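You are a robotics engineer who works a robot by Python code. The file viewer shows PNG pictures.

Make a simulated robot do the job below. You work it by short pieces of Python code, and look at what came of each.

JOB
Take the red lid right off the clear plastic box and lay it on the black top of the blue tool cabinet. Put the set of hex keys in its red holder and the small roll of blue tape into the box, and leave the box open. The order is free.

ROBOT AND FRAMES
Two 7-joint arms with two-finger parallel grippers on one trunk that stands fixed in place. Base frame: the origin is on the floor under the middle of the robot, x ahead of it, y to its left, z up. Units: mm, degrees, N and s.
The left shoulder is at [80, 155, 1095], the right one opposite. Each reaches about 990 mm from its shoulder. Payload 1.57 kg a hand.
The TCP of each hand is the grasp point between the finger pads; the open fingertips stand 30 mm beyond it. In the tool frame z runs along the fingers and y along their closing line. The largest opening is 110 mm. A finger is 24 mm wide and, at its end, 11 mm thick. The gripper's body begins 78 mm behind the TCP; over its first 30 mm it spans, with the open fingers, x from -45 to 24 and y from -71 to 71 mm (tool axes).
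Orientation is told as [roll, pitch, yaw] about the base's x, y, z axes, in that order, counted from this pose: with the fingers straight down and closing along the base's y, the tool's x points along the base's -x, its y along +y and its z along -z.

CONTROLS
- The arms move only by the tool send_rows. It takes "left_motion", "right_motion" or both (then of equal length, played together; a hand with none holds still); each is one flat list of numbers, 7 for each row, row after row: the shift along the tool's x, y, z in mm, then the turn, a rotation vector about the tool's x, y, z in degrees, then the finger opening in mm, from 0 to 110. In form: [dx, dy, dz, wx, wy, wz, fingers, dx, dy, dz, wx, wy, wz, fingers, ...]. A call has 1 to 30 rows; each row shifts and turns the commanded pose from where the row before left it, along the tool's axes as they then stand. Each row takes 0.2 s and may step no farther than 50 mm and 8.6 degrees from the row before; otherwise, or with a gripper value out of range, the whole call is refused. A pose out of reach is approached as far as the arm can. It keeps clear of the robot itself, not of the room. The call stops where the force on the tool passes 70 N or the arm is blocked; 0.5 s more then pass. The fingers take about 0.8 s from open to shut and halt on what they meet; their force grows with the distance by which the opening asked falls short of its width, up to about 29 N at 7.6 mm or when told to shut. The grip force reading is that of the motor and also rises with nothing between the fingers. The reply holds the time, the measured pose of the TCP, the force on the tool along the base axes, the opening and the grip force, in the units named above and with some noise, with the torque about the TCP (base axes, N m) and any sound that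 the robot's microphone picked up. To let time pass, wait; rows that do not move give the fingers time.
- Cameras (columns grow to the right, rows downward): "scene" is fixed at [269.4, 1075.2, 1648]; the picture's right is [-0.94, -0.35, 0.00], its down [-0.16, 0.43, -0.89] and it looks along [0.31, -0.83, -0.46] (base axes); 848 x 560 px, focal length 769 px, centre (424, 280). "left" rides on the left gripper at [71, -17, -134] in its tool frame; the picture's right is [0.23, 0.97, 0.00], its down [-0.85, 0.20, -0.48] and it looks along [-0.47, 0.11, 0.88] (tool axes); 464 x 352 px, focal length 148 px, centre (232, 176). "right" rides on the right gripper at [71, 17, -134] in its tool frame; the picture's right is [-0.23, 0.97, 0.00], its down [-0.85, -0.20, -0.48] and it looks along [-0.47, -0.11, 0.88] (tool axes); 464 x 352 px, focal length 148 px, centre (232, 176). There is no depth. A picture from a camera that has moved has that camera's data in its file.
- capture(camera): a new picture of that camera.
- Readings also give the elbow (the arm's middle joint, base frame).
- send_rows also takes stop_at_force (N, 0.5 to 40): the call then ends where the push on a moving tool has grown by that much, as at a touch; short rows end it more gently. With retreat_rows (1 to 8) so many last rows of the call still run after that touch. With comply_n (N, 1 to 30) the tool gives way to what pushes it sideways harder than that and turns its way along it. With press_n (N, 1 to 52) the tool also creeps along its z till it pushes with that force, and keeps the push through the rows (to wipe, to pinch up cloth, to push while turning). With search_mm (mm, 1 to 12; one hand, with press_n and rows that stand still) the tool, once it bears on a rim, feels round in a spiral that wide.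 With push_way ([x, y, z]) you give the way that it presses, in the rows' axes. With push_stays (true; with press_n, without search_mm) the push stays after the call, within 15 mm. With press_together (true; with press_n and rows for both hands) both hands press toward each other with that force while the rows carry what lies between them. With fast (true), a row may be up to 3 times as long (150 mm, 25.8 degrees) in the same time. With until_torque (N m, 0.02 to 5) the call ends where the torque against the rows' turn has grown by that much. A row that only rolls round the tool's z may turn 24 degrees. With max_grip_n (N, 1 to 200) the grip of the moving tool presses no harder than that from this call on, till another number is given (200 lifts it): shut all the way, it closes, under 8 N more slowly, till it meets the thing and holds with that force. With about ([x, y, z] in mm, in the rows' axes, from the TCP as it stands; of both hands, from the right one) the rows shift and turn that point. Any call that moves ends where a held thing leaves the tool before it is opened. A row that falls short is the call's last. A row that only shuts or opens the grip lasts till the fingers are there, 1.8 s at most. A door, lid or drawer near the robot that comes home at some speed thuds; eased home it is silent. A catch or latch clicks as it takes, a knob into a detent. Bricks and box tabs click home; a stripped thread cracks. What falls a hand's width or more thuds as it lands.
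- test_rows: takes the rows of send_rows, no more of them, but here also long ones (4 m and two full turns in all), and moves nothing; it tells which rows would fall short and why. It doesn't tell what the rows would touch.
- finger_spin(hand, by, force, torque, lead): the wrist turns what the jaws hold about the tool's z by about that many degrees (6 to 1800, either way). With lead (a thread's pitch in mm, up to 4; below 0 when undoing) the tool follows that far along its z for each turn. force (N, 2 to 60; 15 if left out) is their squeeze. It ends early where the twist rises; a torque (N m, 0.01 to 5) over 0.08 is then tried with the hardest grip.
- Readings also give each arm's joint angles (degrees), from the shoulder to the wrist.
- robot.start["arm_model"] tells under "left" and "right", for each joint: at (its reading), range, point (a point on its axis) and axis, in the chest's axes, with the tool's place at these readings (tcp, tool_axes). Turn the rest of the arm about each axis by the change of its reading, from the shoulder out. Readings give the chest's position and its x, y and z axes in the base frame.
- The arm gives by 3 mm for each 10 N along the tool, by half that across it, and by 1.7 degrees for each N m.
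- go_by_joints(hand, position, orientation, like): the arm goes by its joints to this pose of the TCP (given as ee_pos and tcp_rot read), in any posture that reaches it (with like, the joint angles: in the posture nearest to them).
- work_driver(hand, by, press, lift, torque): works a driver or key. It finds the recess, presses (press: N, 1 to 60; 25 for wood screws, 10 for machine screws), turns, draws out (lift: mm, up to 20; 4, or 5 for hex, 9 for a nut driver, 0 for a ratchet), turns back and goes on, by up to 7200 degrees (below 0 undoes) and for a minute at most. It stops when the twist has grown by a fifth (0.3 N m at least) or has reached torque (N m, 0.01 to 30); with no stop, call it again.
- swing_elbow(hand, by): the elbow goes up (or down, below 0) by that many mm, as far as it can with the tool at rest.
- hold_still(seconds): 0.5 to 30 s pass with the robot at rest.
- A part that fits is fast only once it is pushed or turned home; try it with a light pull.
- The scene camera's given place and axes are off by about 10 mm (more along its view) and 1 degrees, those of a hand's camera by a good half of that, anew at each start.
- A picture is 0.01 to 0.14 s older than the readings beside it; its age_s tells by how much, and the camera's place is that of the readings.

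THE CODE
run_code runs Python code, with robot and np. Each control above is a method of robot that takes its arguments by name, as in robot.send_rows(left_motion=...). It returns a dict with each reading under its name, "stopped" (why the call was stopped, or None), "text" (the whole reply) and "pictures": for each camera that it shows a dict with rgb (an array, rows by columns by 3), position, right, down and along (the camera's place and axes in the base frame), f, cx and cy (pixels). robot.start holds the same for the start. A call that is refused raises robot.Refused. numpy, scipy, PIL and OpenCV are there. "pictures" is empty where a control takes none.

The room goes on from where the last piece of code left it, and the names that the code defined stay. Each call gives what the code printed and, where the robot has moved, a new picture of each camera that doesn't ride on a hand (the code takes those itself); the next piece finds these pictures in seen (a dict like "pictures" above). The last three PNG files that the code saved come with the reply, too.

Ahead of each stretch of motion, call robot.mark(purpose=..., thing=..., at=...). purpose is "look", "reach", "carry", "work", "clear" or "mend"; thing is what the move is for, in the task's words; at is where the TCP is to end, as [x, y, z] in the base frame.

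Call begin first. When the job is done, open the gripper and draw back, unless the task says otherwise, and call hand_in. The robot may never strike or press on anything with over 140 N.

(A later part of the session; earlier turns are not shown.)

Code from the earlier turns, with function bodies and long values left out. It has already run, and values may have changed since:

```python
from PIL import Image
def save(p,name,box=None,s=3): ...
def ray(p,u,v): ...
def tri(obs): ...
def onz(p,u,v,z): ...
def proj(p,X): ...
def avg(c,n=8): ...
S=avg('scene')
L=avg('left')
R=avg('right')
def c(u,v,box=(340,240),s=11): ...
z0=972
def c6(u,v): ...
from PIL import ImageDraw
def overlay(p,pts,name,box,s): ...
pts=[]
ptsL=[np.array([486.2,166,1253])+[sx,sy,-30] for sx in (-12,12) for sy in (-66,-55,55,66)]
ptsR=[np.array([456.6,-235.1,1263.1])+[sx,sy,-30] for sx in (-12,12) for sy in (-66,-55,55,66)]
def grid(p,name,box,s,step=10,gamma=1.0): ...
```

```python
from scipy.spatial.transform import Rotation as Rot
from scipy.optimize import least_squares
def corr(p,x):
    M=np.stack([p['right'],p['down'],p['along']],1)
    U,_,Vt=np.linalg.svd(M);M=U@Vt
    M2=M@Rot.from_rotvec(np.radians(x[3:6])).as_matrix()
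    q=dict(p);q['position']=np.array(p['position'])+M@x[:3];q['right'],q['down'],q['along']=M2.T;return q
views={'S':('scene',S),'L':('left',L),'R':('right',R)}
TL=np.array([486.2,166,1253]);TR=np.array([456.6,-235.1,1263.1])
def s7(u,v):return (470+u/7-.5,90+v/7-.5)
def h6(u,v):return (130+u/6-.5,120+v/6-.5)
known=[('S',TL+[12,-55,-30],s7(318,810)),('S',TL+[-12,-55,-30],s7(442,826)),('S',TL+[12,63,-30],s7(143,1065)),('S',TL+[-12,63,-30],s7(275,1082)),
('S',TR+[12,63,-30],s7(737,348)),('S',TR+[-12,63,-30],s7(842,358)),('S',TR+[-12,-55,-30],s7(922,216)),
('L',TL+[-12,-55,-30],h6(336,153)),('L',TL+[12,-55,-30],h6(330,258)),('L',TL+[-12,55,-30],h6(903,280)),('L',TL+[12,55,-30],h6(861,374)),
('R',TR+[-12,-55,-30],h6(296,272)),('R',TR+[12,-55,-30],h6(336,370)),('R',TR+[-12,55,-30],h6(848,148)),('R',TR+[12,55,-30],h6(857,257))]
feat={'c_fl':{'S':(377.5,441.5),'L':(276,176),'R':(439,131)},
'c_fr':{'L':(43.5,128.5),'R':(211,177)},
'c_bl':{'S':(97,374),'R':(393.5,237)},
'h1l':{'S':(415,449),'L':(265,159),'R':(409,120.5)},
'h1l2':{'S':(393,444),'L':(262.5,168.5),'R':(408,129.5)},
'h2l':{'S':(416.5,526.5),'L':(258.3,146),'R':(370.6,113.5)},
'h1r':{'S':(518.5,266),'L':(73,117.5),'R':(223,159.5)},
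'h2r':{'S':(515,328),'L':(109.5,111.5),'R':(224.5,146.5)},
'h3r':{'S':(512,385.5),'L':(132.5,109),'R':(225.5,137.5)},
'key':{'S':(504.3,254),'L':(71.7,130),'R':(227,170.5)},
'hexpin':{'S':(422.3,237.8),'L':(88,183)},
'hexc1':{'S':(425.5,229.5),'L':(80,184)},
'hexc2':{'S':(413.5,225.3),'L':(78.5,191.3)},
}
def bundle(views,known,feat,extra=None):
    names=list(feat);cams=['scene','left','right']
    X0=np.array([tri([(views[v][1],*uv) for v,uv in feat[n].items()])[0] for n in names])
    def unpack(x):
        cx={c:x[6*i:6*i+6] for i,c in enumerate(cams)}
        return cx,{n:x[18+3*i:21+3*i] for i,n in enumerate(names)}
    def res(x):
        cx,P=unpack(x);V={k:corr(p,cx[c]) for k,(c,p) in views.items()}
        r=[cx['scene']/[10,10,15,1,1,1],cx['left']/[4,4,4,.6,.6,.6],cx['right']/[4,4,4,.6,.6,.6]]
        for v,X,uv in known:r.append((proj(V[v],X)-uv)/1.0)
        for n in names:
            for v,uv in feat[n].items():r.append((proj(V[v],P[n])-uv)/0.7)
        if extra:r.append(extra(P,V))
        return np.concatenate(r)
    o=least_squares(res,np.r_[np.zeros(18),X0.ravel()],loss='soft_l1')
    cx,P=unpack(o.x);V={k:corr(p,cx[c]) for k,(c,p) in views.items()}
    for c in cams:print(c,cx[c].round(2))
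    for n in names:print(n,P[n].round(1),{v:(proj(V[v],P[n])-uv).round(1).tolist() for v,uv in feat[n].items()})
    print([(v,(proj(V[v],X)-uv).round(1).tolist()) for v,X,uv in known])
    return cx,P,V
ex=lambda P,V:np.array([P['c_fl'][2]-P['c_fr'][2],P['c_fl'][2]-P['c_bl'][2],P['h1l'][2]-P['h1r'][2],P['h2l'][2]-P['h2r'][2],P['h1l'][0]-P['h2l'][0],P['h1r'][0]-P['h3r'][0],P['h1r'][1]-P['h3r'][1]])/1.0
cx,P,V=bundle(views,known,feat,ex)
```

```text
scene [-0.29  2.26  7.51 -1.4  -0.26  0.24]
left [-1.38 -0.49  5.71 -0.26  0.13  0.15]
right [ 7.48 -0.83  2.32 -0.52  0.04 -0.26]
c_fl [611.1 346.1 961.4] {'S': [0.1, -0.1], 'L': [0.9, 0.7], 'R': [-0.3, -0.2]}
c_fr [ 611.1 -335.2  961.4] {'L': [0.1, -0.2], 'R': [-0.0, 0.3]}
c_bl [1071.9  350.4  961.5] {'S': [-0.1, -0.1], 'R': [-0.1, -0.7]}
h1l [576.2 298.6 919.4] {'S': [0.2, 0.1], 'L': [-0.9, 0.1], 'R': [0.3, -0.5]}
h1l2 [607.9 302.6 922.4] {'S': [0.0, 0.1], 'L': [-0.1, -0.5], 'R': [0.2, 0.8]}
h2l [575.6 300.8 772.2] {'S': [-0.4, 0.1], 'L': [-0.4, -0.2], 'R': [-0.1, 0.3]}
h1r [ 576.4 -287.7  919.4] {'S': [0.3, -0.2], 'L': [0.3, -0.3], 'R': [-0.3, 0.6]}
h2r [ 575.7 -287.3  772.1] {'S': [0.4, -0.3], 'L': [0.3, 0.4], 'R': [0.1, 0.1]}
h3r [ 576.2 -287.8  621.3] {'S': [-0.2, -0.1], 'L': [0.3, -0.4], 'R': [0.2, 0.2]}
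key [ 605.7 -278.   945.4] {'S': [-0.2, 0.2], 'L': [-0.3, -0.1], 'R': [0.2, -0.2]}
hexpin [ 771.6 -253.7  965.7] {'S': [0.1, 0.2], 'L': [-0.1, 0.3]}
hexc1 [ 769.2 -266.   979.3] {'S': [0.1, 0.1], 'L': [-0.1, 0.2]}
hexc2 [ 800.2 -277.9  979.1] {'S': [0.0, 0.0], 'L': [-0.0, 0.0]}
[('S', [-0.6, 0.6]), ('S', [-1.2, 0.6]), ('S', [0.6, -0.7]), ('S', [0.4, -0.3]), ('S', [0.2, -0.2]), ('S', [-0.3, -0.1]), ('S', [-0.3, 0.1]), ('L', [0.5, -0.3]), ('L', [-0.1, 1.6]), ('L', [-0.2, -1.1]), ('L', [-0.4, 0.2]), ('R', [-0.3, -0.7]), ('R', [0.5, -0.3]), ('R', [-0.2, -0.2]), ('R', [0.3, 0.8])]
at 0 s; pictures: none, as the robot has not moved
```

```python
Sc,Lc,Rc=V['S'],V['L'],V['R']
z0=950
print('box bottom',[onz(Sc,*c(*q),z0) for q in [(215,930),(480,990),(620,965),(895,610)]])
for z in (1000,1010,1020):
    print(z,'lid top',[onz(Sc,*c(*q),z) for q in [(75,535),(160,635),(480,680),(650,650),(970,240),(900,170),(560,122),(420,160)]])
    print('flap',[onz(Sc,*c(*q),z) for q in [(160,645),(475,685)]])
    print('L',[onz(Lc,*q,z) for q in [(170,187),(186,189),(192.5,194),(191.5,207)]])
    print('R',[onz(Rc,*q,z) for q in [(333,184),(346,181),(354.5,186),(353,197)]])
print('tape',[onz(Sc,*c6(*q),z0+19) for q in [(268,420),(165,425),(373,420)]], onz(Sc,*c6(270,525),z0))
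print('hex',[onz(Sc,*c6(*q),979) for q in [(588,258),(803,155),(876,180),(660,295)]],onz(Sc,*c6(876,262),z0))
print('oil',onz(Sc,202,330,z0))
```

```text
box bottom [array([766.,  69., 950.]), array([720.7,  71. , 950. ]), array([703.3,  57.1, 950. ]), array([702.2, -59.7, 950. ])]
1000 lid top [array([ 799.2,   43.1, 1000. ]), array([ 773.6,   66.9, 1000. ]), array([ 722.4,   62.9, 1000. ]), array([ 701.7,   45.9, 1000. ]), array([ 702.7,  -97.6, 1000. ]), array([ 722.6, -117.7, 1000. ]), array([ 783.5, -115.1, 1000. ]), array([ 800.2,  -93.9, 1000. ])]
flap [array([ 772.3,   69.7, 1000. ]), array([ 722.5,   64.5, 1000. ])]
L [array([ 700.6,   20.9, 1000. ]), array([ 697.1,   69.3, 1000. ]), array([ 711.6,   90.7, 1000. ]), array([ 765.4,   92.8, 1000. ])]
R [array([ 701. ,   43.4, 1000. ]), array([ 698.5,   81.7, 1000. ]), array([ 724.2,  110.7, 1000. ]), array([ 769.4,  113.1, 1000. ])]
1010 lid top [array([ 791. ,   59.1, 1010. ]), array([ 765.7,   82.5, 1010. ]), array([ 715.4,   78.6, 1010. ]), array([ 695. ,   61.8, 1010. ]), array([ 696. ,  -79.4, 1010. ]), array([ 715.6,  -99.2, 1010. ]), array([ 775.5,  -96.7, 1010. ]), array([ 791.9,  -75.8, 1010. ])]
flap [array([ 764.5,   85.3, 1010. ]), array([ 715.5,   80.2, 1010. ])]
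L [array([ 693.2,   24.2, 1010. ]), array([ 689.7,   71.3, 1010. ]), array([ 703.9,   92.3, 1010. ]), array([ 756.3,   94.3, 1010. ])]
R [array([ 693.1,   36.9, 1010. ]), array([ 690.7,   74.3, 1010. ]), array([ 715.7,  102.5, 1010. ]), array([ 759.7,  104.9, 1010. ])]
1020 lid top [array([ 782.7,   75.1, 1020. ]), array([ 757.9,   98.1, 1020. ]), array([ 708.4,   94.3, 1020. ]), array([ 688.3,   77.7, 1020. ]), array([ 689.3,  -61.3, 1020. ]), array([ 708.6,  -80.7, 1020. ]), array([ 767.5,  -78.2, 1020. ]), array([ 783.7,  -57.6, 1020. ])]
flap [array([ 756.7,  100.8, 1020. ]), array([ 708.5,   95.8, 1020. ])]
L [array([ 685.7,   27.6, 1020. ]), array([ 682.4,   73.4, 1020. ]), array([ 696.1,   93.8, 1020. ]), array([ 747.2,   95.7, 1020. ])]
R [array([ 685.1,   30.5, 1020. ]), array([ 682.8,   66.9, 1020. ]), array([ 707.2,   94.4, 1020. ]), array([ 750. ,   96.7, 1020. ])]
tape [array([894.5, -57.1, 969. ]), array([923.3, -43.2, 969. ]), array([863.6, -68.2, 969. ])] [880. -27. 950.]
hex [array([ 837.9, -178.3,  979. ]), array([ 800.5, -277.8,  979. ]), array([ 769.8, -267.1,  979. ]), array([ 805.1, -161. ,  979. ])] [ 768.5 -263.2  950. ]
oil [1006.7  176.   950. ]
at 0 s; pictures: none, as the robot has not moved
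```

```python
print('lamp',tri([(Sc,170,470),(Lc,360,250)]),tri([(Sc,230,455),(Lc,350,240)]))
print('lamp base',tri([(Sc,110,558),(Lc,277,218)]))
R0=np.diag([-1.,1,-1])
def Rm(rpy): return Rot.from_euler('xyz',rpy,degrees=True).as_matrix()@R0
def rpy(M): return Rot.from_matrix(M@R0.T).as_euler('xyz',degrees=True)
def axes(z,x):
    z=np.array(z,float);z/=np.linalg.norm(z);x=np.array(x,float);x-=z*(x@z);x/=np.linalg.norm(x);return np.stack([x,np.cross(z,x),z],1)
st=dict(robot.start)
def upd(r):
    for k,v in r.items():
        if k not in('pictures',):st[k]=v
    return r
def pose(h): return np.array(st[h+'_ee_pos'],float),Rm(st[h+'_tcp_rot'])
def rows_from(p,M,seq):
    out=[]
    for q,N,w in seq:
        out+=list(M.T@(q-p))+list(np.degrees(Rot.from_matrix(M.T@N).as_rotvec()))+[float(w)]
        p,M=q,N
    return [float(v) for v in out]
def test(h,wps):
    p,M=pose(h)
    r=robot.test_rows(**{h+'_motion':rows_from(p,M,[(np.array(q,float),N,100) for q,N in wps])});print(r['text'])
def side(sg,tilt,yaw=0):
    t=np.radians(tilt)
    return Rot.from_euler('z',yaw,degrees=True).as_matrix()@axes([0,-sg*np.cos(t),-np.sin(t)],[0,-sg*np.sin(t),np.cos(t)])
print(rpy(side(1,30)), side(1,30))
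ML=side(1,30,2)
test('left',[([735,160,1040],ML),([735,70,978],ML)])
print()
MLb=ML@Rot.from_euler('z',180,degrees=True).as_matrix()
test('right',[([735,8,1100],Rm([0,0,92])),([735,8,1030],Rm([0,0,92]))])
test('right',[([735,8,1100],Rm([0,0,-88])),([735,8,1030],Rm([0,0,-88]))])
```

```text
lamp (array([ 720.9,  608.9, 1105.1]), [1.9, 1.9]) (array([ 687.9,  559.2, 1098.2]), [6.9, 6.9])
lamp base (array([938.7, 521.8, 792.7]), [7.0, 7.0])
[ 0. 60. 90.] [[ 0.        -1.         0.       ]
 [-0.5        0.        -0.8660254]
 [ 0.8660254  0.        -0.5      ]]
every row is in reach

every row is in reach
every row is in reach
at 0 s; pictures: scene
```

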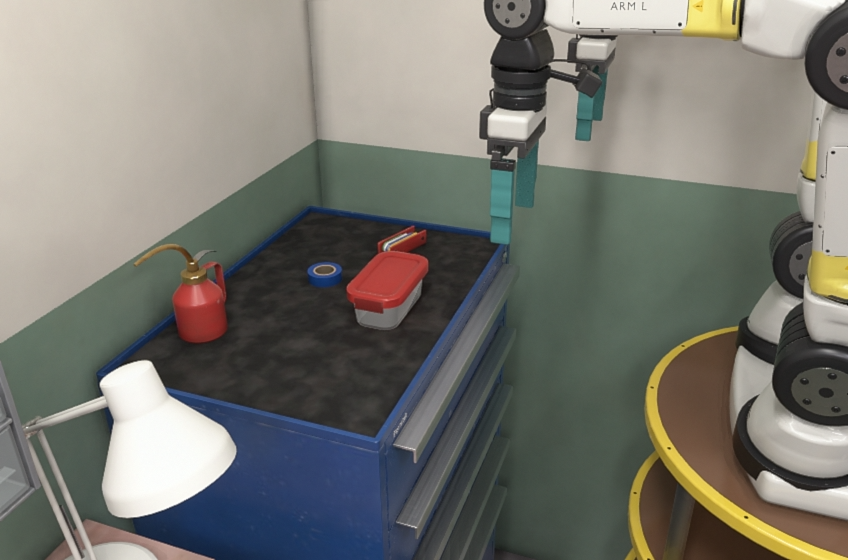

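```python
print('wall floor line',onz(Lc,163,40,0),onz(Lc,163,95,0),onz(Rc,205,85,0),onz(Rc,218,125,0),onz(Sc,520,555,0))
from scipy.spatial.transform import Slerp
from scipy.interpolate import PchipInterpolator
def path(p,M,w0,wps,n=None,vmax=38,amax=7.0):
    """wps: list of (pos,R,width). smooth eased path"""
    Ps=[np.array(p,float)]+[np.array(q[0],float) for q in wps];Rs=[M]+[q[1] for q in wps];Ws=[w0]+[q[2] for q in wps]
    seg=[max(np.linalg.norm(Ps[i+1]-Ps[i])/vmax,np.degrees(Rot.from_matrix(Rs[i].T@Rs[i+1]).magnitude())/amax,1e-3) for i in range(len(wps))]
    T=np.r_[0,np.cumsum(seg)]
    f=PchipInterpolator(T,np.array(Ps)) if len(T)>2 else (lambda t:Ps[0]+(Ps[1]-Ps[0])*t/T[-1])
    sl=Slerp(T,Rot.from_matrix(np.array(Rs)))
    if n is None:n=max(2,int(np.ceil(T[-1]))+2)
    v=np.minimum(1,np.minimum(np.arange(n)+1,n-np.arange(n))/2.5);s=np.minimum(np.cumsum(v)/v.sum()*T[-1],T[-1])
    return [(f(t),sl(t).as_matrix(),float(np.clip(np.interp(t,T,Ws),0,110))) for t in s]
W={'left':110,'right':110}
CMD={h:pose(h) for h in W}
def show(r):
    print('stopped:',r.get('stopped'))
    print(r['text'])
def move(left=None,right=None,n=None,vmax=38,amax=7.0,dry=False,quiet=False,**kw):
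    req={h:w for h,w in(('left',left),('right',right)) if w}
    if n is None:n=max(len(path(*CMD[h],W[h],w,None,vmax,amax)) for h,w in req.items())
    seqs={h:path(*CMD[h],W[h],w,n,vmax,amax) for h,w in req.items()}
    args={h+'_motion':rows_from(*CMD[h],s) for h,s in seqs.items()}
    if dry:
        for h in req:
            a=np.array(args[h+'_motion']).reshape(-1,7);print(h,n,np.linalg.norm(a[:,:3],axis=1).max(),np.linalg.norm(a[:,3:6],axis=1).max())
        print(robot.test_rows(**args)['text']);return
    r=upd(robot.send_rows(**args,**kw))
    for h in req:
        W[h]=seqs[h][-1][2]
        CMD[h]=pose(h) if r['stopped'] else seqs[h][-1][:2]
    if not quiet:show(r)
    return r
MR=Rm([0,0,92])
Lw=[([680,175,1140],Slerp([0,1],Rot.from_matrix([Rm([0,0,0]),ML]))(0.65).as_matrix(),110),([732,155,1020],ML,110)]
Rw=[([715,-115,1110],MR,110)]
move(Lw,Rw,dry=True)
```

```text
wall floor line [ 195.3 -397.5    0. ] [ 545.  -395.2    0. ] [ 279.7 -408.2    0. ] [ 600.8 -389.5    0. ] [ 547.3 -383.8    0. ]
left 18 25.018936436957393 6.462719307825611
right 18 19.723906700711606 5.609756097560988
every row is in reach
at 0 s; pictures: scene
```

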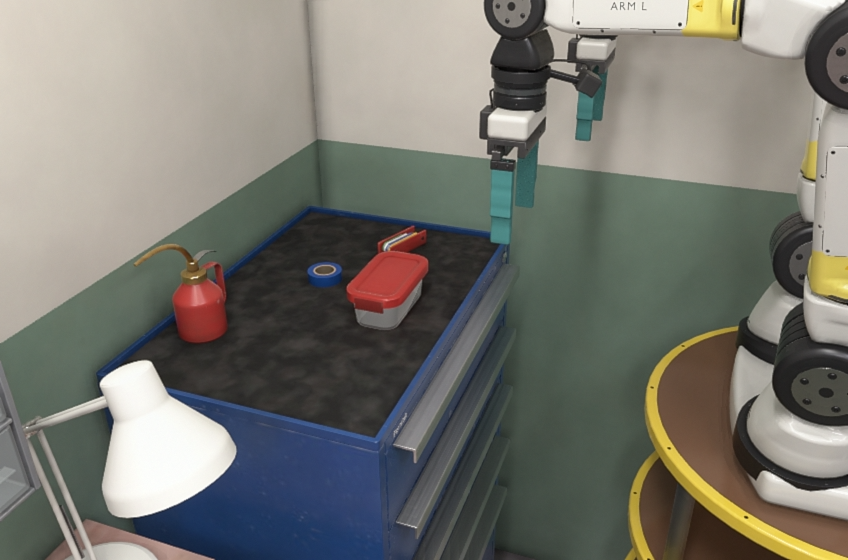

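```python
robot.mark(purpose='reach',thing='clear plastic box and its red lid',at=[732,155,1020])
r=move(Lw,Rw)
def snap(c,n=6):
    return corr(avg(c,n),cx[c])
L1raw=avg('left');R1raw=avg('right');S1raw=avg('scene')
L1=corr(L1raw,cx['left']);R1=corr(R1raw,cx['right']);S1=corr(S1raw,cx['scene'])
grid(L1,'l.png',(130,30,350,230),5,20,0.8);grid(R1,'r.png',(100,30,400,240),4.5,20,0.8)
```

```text
stopped: None
time_s: 4.8
left_ee_pos: [730.4, 156.1, 1021.9]
left_tcp_rot: [-0.2, 60.3, 91.7]
left_wrist_force: [0.2, -0.3, 0.0]
left_torque: [0.03, -0.02, 0.01]
left_width: 110.3
left_grip_force: 0.1
left_joint angles: [16.7, 53.7, -1.4, 62.3, 49.9, 85.0, 59.5]
left_elbow: [403.1, 283.2, 1277.0]
right_ee_pos: [712.7, -114.2, 1111.7]
right_tcp_rot: [0.2, 0.0, 91.7]
right_wrist_force: [0.5, -0.5, 0.6]
right_torque: [0.05, 0.03, 0.02]
right_width: 110.1
right_grip_force: 0.0
right_joint angles: [-1.4, 41.2, 12.0, 58.6, -17.0, 82.9, -78.6]
right_elbow: [363.2, -182.4, 1366.1]
left joints allow a turn about the tool's z of: [280.0, -120.0]
right joints allow a turn about the tool's z of: [280.0, -100.0]
chest position: [83.6, 1.4, 1094.7]
chest axes: [[1.0, 0.0, -0.0041], [0.0, 1.0, -0.0005], [0.0041, 0.0005, 1.0]]
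at 5 s; pictures: scene, l.png, r.png
```

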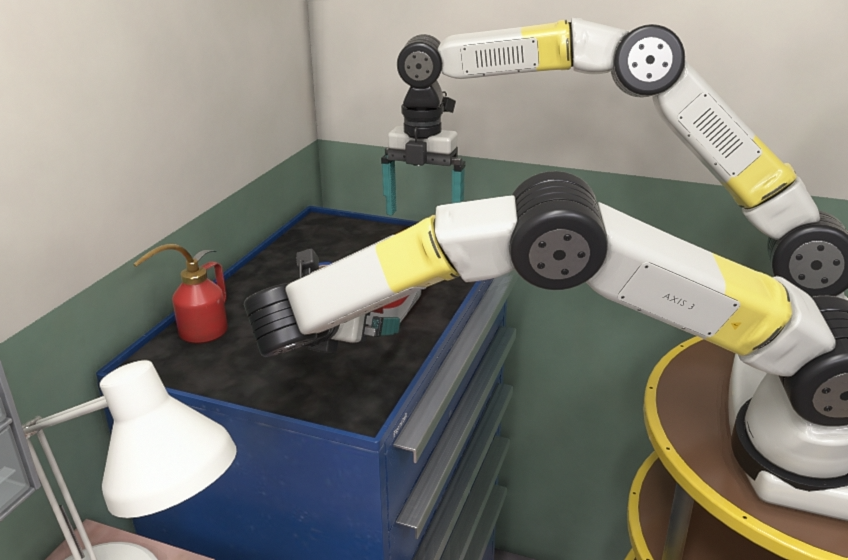

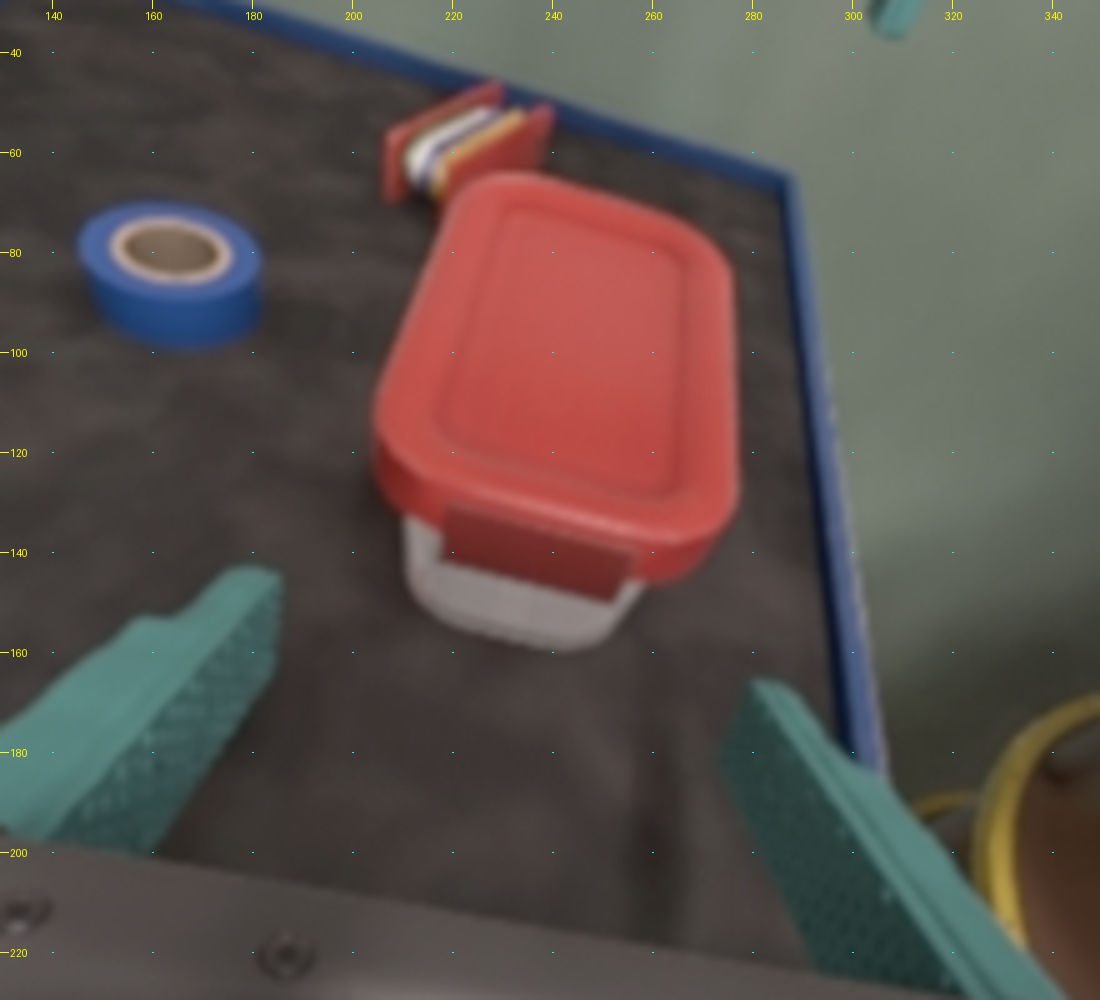

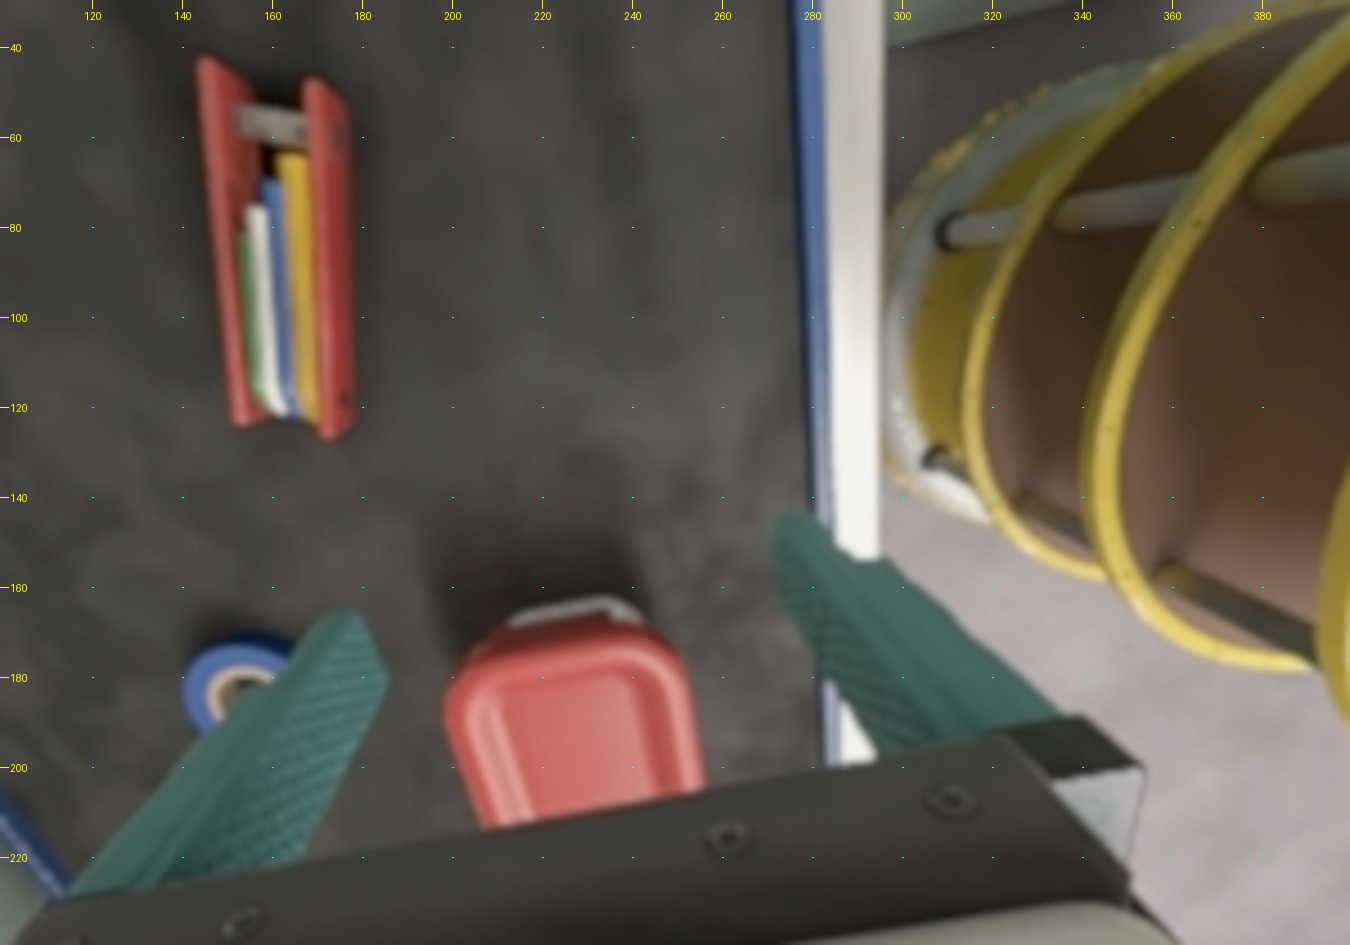

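```python
views.update({'L1':('left',L1raw),'R1':('right',R1raw)})
feat['c_fr']['L1']=(288,64.7)
feat['hexc1'].update({'L1':(239.5,51),'R1':(168.7,47)})
feat['hexc2'].update({'L1':(229,46),'R1':(144.7,42.3)})
feat['hexc3']={'S':(377.8,242.3),'L1':(207.3,56.5),'R1':(152.5,124)}
feat['tape']={'S':c6(268,420),'L1':(163.7,79.6),'R1':(154,184)}
feat['fl1']={'S':c(157,645),'L1':(218.6,130.7)}
feat['fl2']={'S':c(476,685),'L1':(256.5,140.3)}
feat['fl3']={'S':c(475,808),'L1':(252.3,150.2)}
feat['fl4']={'S':c(163,757),'L1':(217.6,141.2)}
cx,P,V=bundle(views,known,feat,ex)
grid(V['L1'],'l.png',(195,105,285,165),14,10,0.7);grid(V['R1'],'r.png',(190,150,265,215),14,10,0.7)
```

```text
scene [-0.36  3.71 14.59 -1.32 -0.19  0.13]
left [-2.37  0.49  4.22  0.01  0.41 -0.01]
right [ 7.05 -0.68  2.14 -0.36  0.3  -0.23]
c_fl [608.5 346.5 964.5] {'S': [0.1, -0.1], 'L': [1.0, 1.0], 'R': [-0.5, -0.3]}
c_fr [ 609.6 -331.1  964.5] {'L': [-0.1, -0.4], 'R': [0.3, 0.5], 'L1': [-0.1, 0.1]}
c_bl [1064.4  350.9  964.5] {'S': [-0.1, -0.2], 'R': [-0.0, -1.2]}
h1l [573.6 299.1 923. ] {'S': [0.4, 0.2], 'L': [-0.8, 0.4], 'R': [0.3, -0.6]}
h1l2 [605.2 303.1 925.9] {'S': [0.1, 0.1], 'L': [-0.1, -0.2], 'R': [0.2, 0.7]}
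h2l [572.9 301.1 777.3] {'S': [-0.3, 0.2], 'L': [-0.4, 0.2], 'R': [-0.2, 0.3]}
h1r [ 574.4 -284.   922.9] {'S': [0.4, -0.1], 'L': [0.2, -0.6], 'R': [-0.0, 0.7]}
h2r [ 573.5 -283.3  777.1] {'S': [0.4, -0.3], 'L': [0.2, 0.3], 'R': [0.2, 0.2]}
h3r [ 574.1 -284.1  627.4] {'S': [-0.4, -0.0], 'L': [0.1, -0.3], 'R': [0.2, 0.4]}
key [ 604.2 -275.1  948.1] {'S': [-0.3, 0.2], 'L': [-0.5, -0.3], 'R': [0.4, -0.0]}
hexpin [ 767.2 -247.3  970. ] {'S': [0.1, 0.1], 'L': [-0.1, 0.3]}
hexc1 [ 763.9 -255.3  985.8] {'S': [-0.2, -0.0], 'L': [0.7, 0.5], 'L1': [-0.0, -0.2], 'R1': [0.3, -0.3]}
hexc2 [ 793.6 -265.8  985.9] {'S': [-0.1, -0.0], 'L': [0.8, 0.3], 'L1': [0.2, -0.1], 'R1': [0.0, -0.2]}
hexc3 [ 829.9 -167.3  986.1] {'S': [-0.0, 0.0], 'L1': [0.1, -0.0], 'R1': [-0.0, 0.0]}
tape [887.8 -51.6 973.3] {'S': [0.3, -0.0], 'L1': [-0.5, -0.1], 'R1': [0.2, -0.1]}
fl1 [ 756.4   96.6 1018.7] {'S': [0.2, -0.2], 'L1': [-0.1, 0.2]}
fl2 [ 707.8   93.5 1017.6] {'S': [-0.3, 1.1], 'L1': [0.3, -0.5]}
fl3 [707.5  94.9 999.4] {'S': [-0.1, 0.1], 'L1': [0.1, -0.1]}
fl4 [ 755.8   96.4 1000.2] {'S': [0.5, -0.5], 'L1': [-0.4, 0.4]}
[('S', [-0.8, 0.5]), ('S', [-1.3, 0.6]), ('S', [0.2, -0.7]), ('S', [0.2, -0.3]), ('S', [0.3, -0.3]), ('S', [-0.1, -0.1]), ('S', [-0.1, 0.1]), ('L', [1.2, -0.4]), ('L', [0.4, 1.5]), ('L', [-0.5, -1.0]), ('L', [-0.7, 0.2]), ('R', [-0.6, -0.4]), ('R', [0.1, 0.0]), ('R', [-0.6, 0.1]), ('R', [-0.1, 1.1])]
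at 5 s; pictures: l.png, r.png
```

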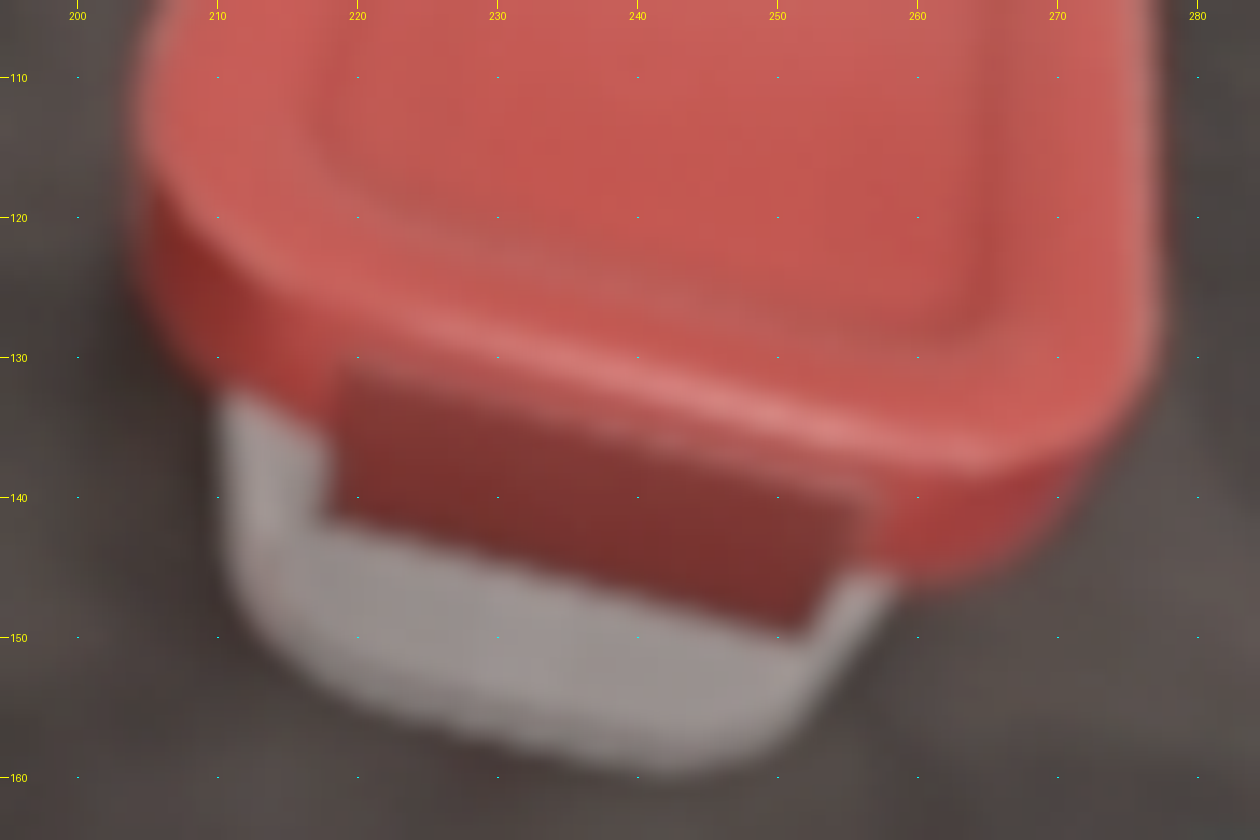

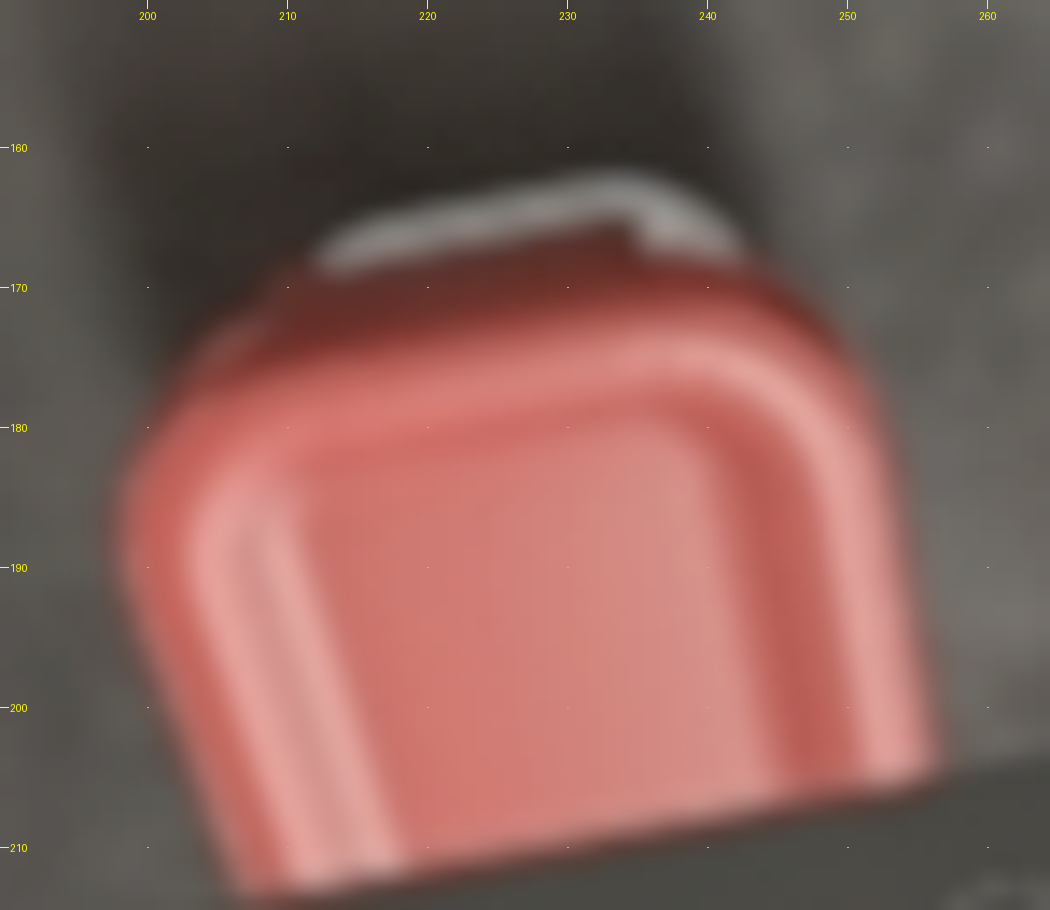

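```python
import cv2
from scipy.spatial import ConvexHull
def rrect(cx_,cy_,yaw,w,l,r,z,n=10):
    pts=[]
    for k,(sx,sy) in enumerate([(1,1),(-1,1),(-1,-1),(1,-1)]):
        for a in np.radians(np.linspace(0,90,n)+90*k):
            pts.append([sx*(w/2-r)+r*np.cos(a),sy*(l/2-r)+r*np.sin(a)])
    pts=np.array(pts);a=np.radians(yaw);Q=np.array([[np.cos(a),-np.sin(a)],[np.sin(a),np.cos(a)]])
    return np.c_[pts@Q.T+[cx_,cy_],np.full(len(pts),z)]
def projn(p,X):
    d=np.asarray(X,float)-p['position'];z=d@p['along']
    return np.c_[p['cx']+p['f']*(d@p['right'])/z,p['cy']+p['f']*(d@p['down'])/z]
def sdist(pts2,q):
    h=ConvexHull(pts2);return (q@h.equations[:,:2].T+h.equations[:,2]).max(1)
def redcontour(p,box,thr=None,k=6):
    a=p['rgb'][box[1]:box[3],box[0]:box[2]].astype(np.float32)
    f=a[...,0]-(a[...,1]+a[...,2])/2
    f=cv2.resize(f,None,fx=k,fy=k,interpolation=cv2.INTER_CUBIC)
    m=(f>thr).astype(np.uint8)
    cs,_=cv2.findContours(m,cv2.RETR_EXTERNAL,cv2.CHAIN_APPROX_NONE);cn=max(cs,key=len)[:,0,:].astype(float)
    return (cn+.5)/k-.5+box[:2]
cS=redcontour(V['S'],(340,245,435,320),45);cL=redcontour(V['L1'],(195,58,285,160),45);cR=redcontour(V['R1'],(190,160,265,220),42)
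cS=cS[(cS[:,1]>254)|(cS[:,0]>406)];cS=cS[~((cS[:,0]>352)&(cS[:,0]<385)&(cS[:,1]>300))]
cL=cL[~((cL[:,1]<73)&(cL[:,0]<243))];cL=cL[~((cL[:,0]>215)&(cL[:,0]<257)&(cL[:,1]>133))]
cR=cR[(cR[:,1]<202)&(cR[:,1]>176)]
def lidpts(x):
    return np.r_[rrect(*x[:6],x[7]),rrect(*x[:6],x[6]-3),rrect(x[0],x[1],x[2],x[3]-4,x[4]-4,x[5]-2,x[6])]
def res(x):
    X=lidpts(x)
    return np.r_[sdist(projn(V['S'],X),cS[::4]),sdist(projn(V['L1'],X),cL[::4]),sdist(projn(V['R1'],X),cR[::3])]
o=least_squares(res,[735,8,2,100,175,22,1021,1005],loss='soft_l1',f_scale=.5);lid=o.x;print(lid.round(1),np.std(o.fun))
def draw(p,polys,name,box,s,gamma=.8):
    a=(255*(p['rgb']/255.)**gamma).astype(np.uint8)
    im=Image.fromarray(a).crop(box);im=im.resize((int(im.width*s),int(im.height*s)),Image.BICUBIC);d=ImageDraw.Draw(im)
    for X in polys:
        q=(projn(p,X)+.5-box[:2])*s;d.line([tuple(t) for t in np.r_[q,q[:1]]],fill='yellow')
    im.save(name)
polys=[rrect(*lid[:6],lid[7]),rrect(*lid[:6],lid[6]-3),rrect(lid[0],lid[1],lid[2],76,148,16,954)]
draw(V['S'],polys,'s.png',(340,240,440,340),9);draw(V['L1'],polys,'l.png',(190,55,295,170),8);draw(V['R1'],polys,'r.png',(190,150,265,215),10)
```

```text
[7.3170e+02 1.1800e+01 1.0000e-01 9.9200e+01 1.7750e+02 3.5800e+01
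 1.0261e+03 1.0107e+03] 1.6299089259011814
at 5 s; pictures: s.png, l.png, r.png
```

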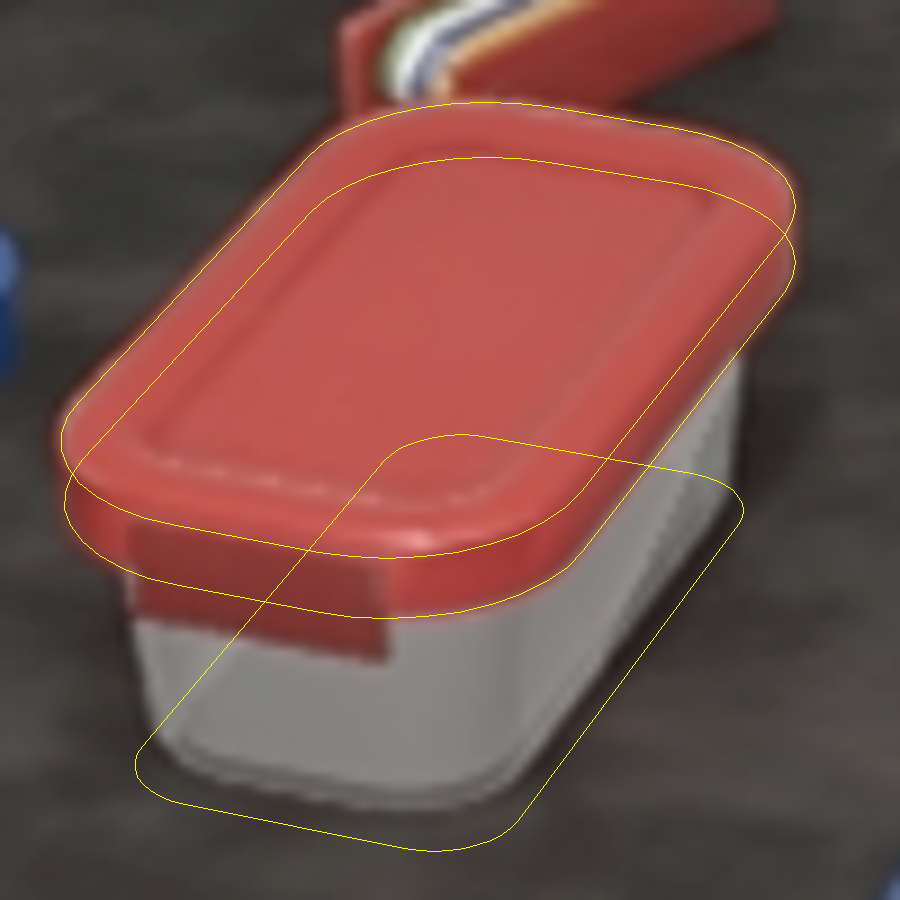

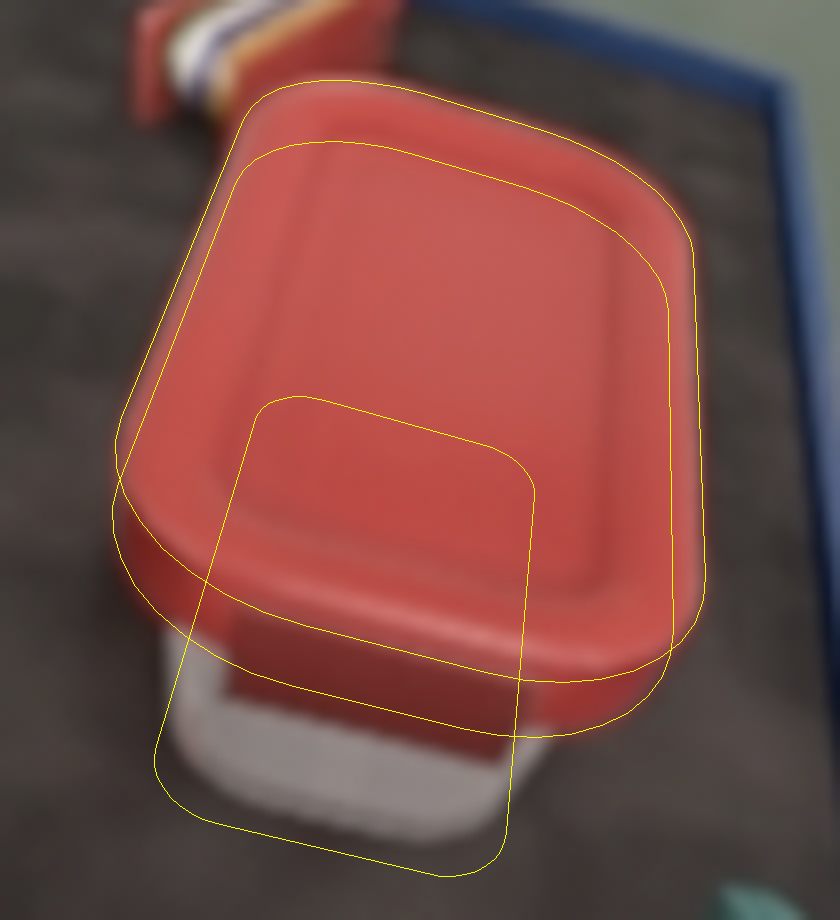

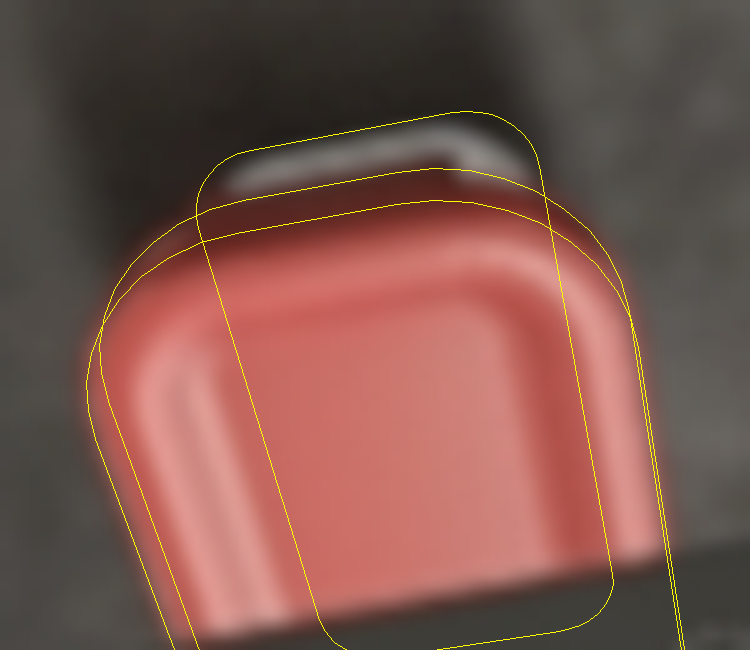

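```python
np.set_printoptions(suppress=True,precision=2)
cS=redcontour(V['S'],(340,245,435,320),55);cL=redcontour(V['L1'],(195,58,285,160),55);cR=redcontour(V['R1'],(190,160,265,220),50)
cS=cS[(cS[:,1]>256)];cS=cS[~((cS[:,0]>352)&(cS[:,0]<385)&(cS[:,1]>300))]
cL=cL[~((cL[:,1]<77)&(cL[:,0]<243))];cL=cL[~((cL[:,0]>215)&(cL[:,0]<257)&(cL[:,1]>133))];cL=cL[cL[:,1]>65]
cR=cR[(cR[:,1]<202)&(cR[:,1]>178)]
o=least_squares(res,[732,8,1,100,172,26,1022,1006],loss='cauchy',f_scale=.4);lid=o.x;print(lid.round(1),np.median(abs(o.fun)))
bS=np.array([c(*q) for q in [(200,905),(240,945),(350,975),(480,992),(570,985),(630,955),(760,790),(885,625)]])
bL=np.array([(211,149),(214,153),(220,156),(230,158),(242,160),(248,159),(251.5,156.5)])
bR=np.array([(213,166),(217,164.3),(225,163),(233,161.5),(238,162.7),(242,166.5)])
def resb(x):
    X=np.r_[rrect(lid[0],lid[1],lid[2],x[0],x[1],x[2],x[3]),rrect(lid[0],lid[1],lid[2],x[0]+2,x[1]+2,x[2]+1,x[3]+4)]
    return np.r_[sdist(projn(V['S'],X),bS),sdist(projn(V['L1'],X),bL),sdist(projn(V['R1'],X),bR)]
ob=least_squares(resb,[72,140,16,955]);print(ob.x,ob.fun)
polys=[rrect(*lid[:6],lid[7]),rrect(*lid[:6],lid[6]-3),rrect(lid[0],lid[1],lid[2],*ob.x),rrect(lid[0],lid[1],lid[2],82,154,20,1006)]
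draw(V['S'],polys,'s.png',(340,240,440,340),9);draw(V['L1'],polys,'l.png',(190,55,295,170),8)
print(onz(V['S'],*c6(876,262),955),onz(V['L1'],207,70,955),onz(V['S'],*c6(270,525),955),onz(V['L1'],167,99,955))
```

```text
[ 731.7   12.5    0.1   98.   170.7   30.6 1026.1 1010.9] 0.2540913450137907
[ 76.91 153.71  28.3  962.63] [-1.08 -0.14  0.13  0.05  0.59  0.34  0.07  0.18  0.62  0.79 -0.03 -0.93
 -1.17 -1.05 -1.22  1.1   0.62  0.24  0.84  0.89  0.06]
[ 763.7 -255.7  955. ] [ 830.6 -174.4  955. ] [873.5 -20.9 955. ] [872.9 -22.9 955. ]
at 5 s; pictures: s.png, l.png
```

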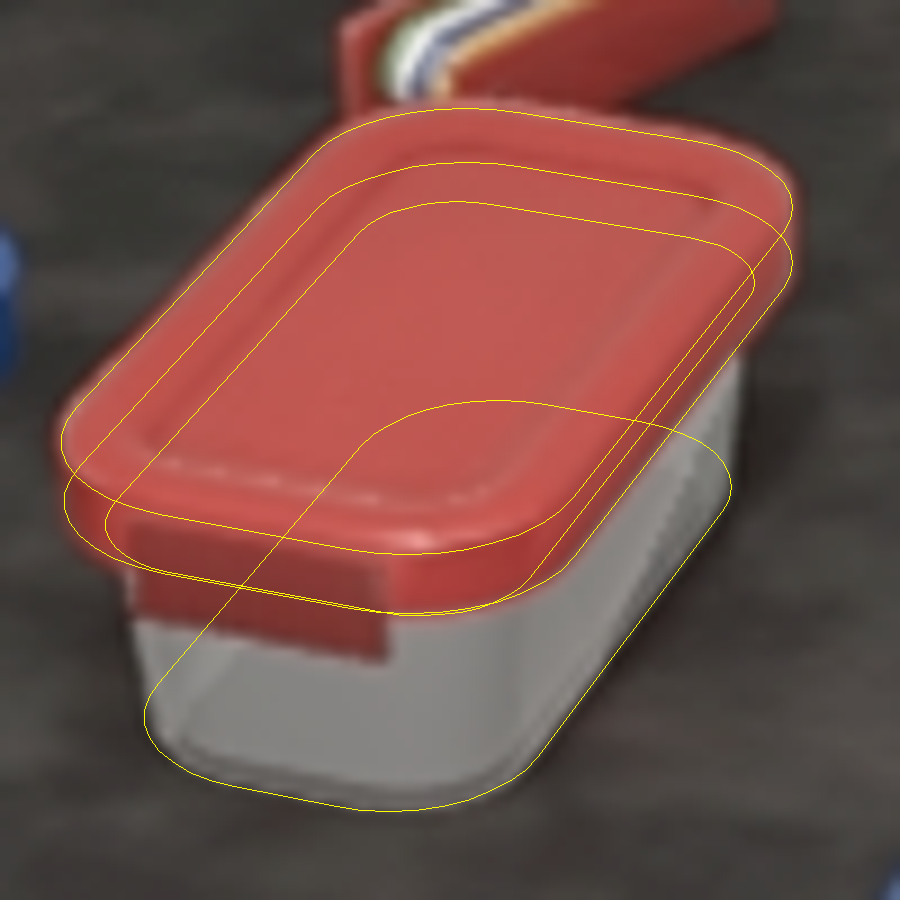

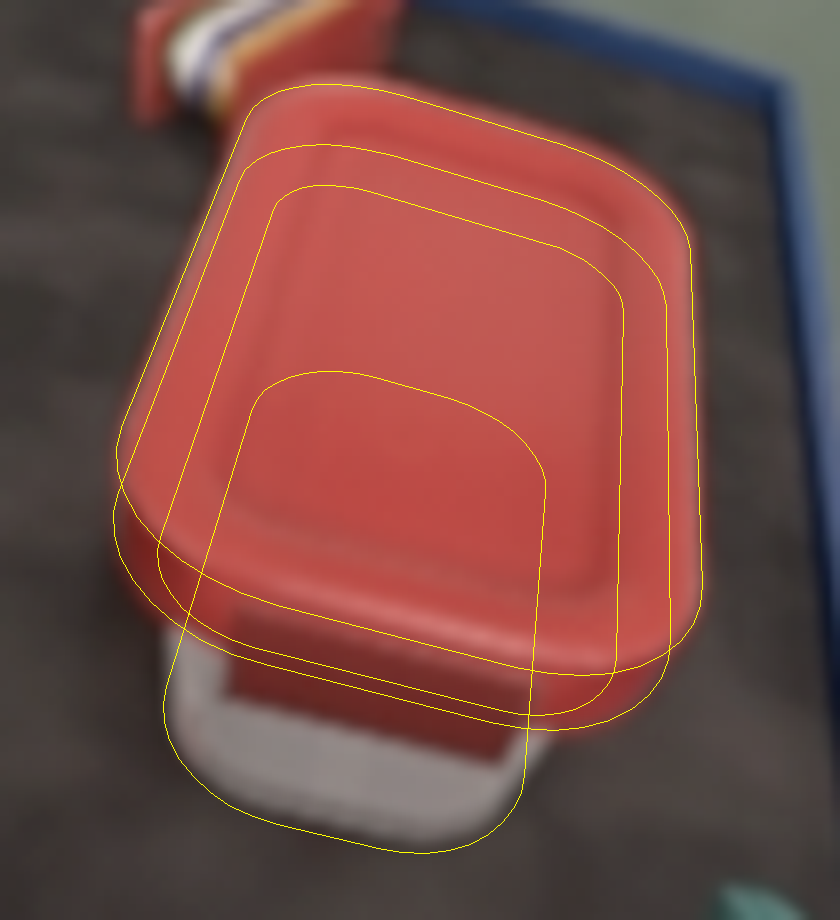

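```python
ML=side(1,20,0.5);MR=Rm([0,0,90.5])
robot.mark(purpose='reach',thing='clear plastic box and its red lid',at=[732,64,983])
r=move([([732,118,988],ML,106),([732,64,983],ML,100)],[([730,-15,1092],MR,110),([732,9,1072],MR,110)],n=8,vmax=25)
L2raw=avg('left');R2raw=avg('right')
L2=corr(L2raw,cx['left']);R2=corr(R2raw,cx['right'])
polys=[rrect(*lid[:6],lid[7]),rrect(*lid[:6],lid[6]-3)]
draw(L2,polys,'l.png',(110,30,370,260),4.5);draw(R2,polys,'r.png',(110,30,370,260),4.5)
```

```text
stopped: None
time_s: 7.0
left_ee_pos: [731.6, 65.5, 984.6]
left_tcp_rot: [0.4, 70.1, 91.0]
left_wrist_force: [0.1, 0.7, 0.6]
left_torque: [0.01, -0.02, -0.02]
left_width: 105.2
left_grip_force: 0.1
left_joint angles: [14.7, 58.8, 4.7, 67.2, 56.4, 79.7, 54.3]
left_elbow: [425.4, 270.3, 1248.2]
right_ee_pos: [729.8, 10.1, 1072.0]
right_tcp_rot: [0.1, 0.1, 90.5]
right_wrist_force: [-0.2, 0.3, 1.1]
right_torque: [0.01, -0.02, 0.0]
right_width: 110.1
right_grip_force: 0.0
right_joint angles: [-12.1, 50.3, 11.7, 51.1, -17.9, 82.7, -67.8]
right_elbow: [401.1, -112.3, 1326.2]
left joints allow a turn about the tool's z of: [280.0, -120.0]
right joints allow a turn about the tool's z of: [260.0, -110.0]
chest position: [83.8, 1.6, 1094.7]
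chest axes: [[1.0, 0.0, -0.0043], [0.0, 1.0, -0.0007], [0.0043, 0.0007, 1.0]]
at 7 s; pictures: scene, l.png, r.png
```

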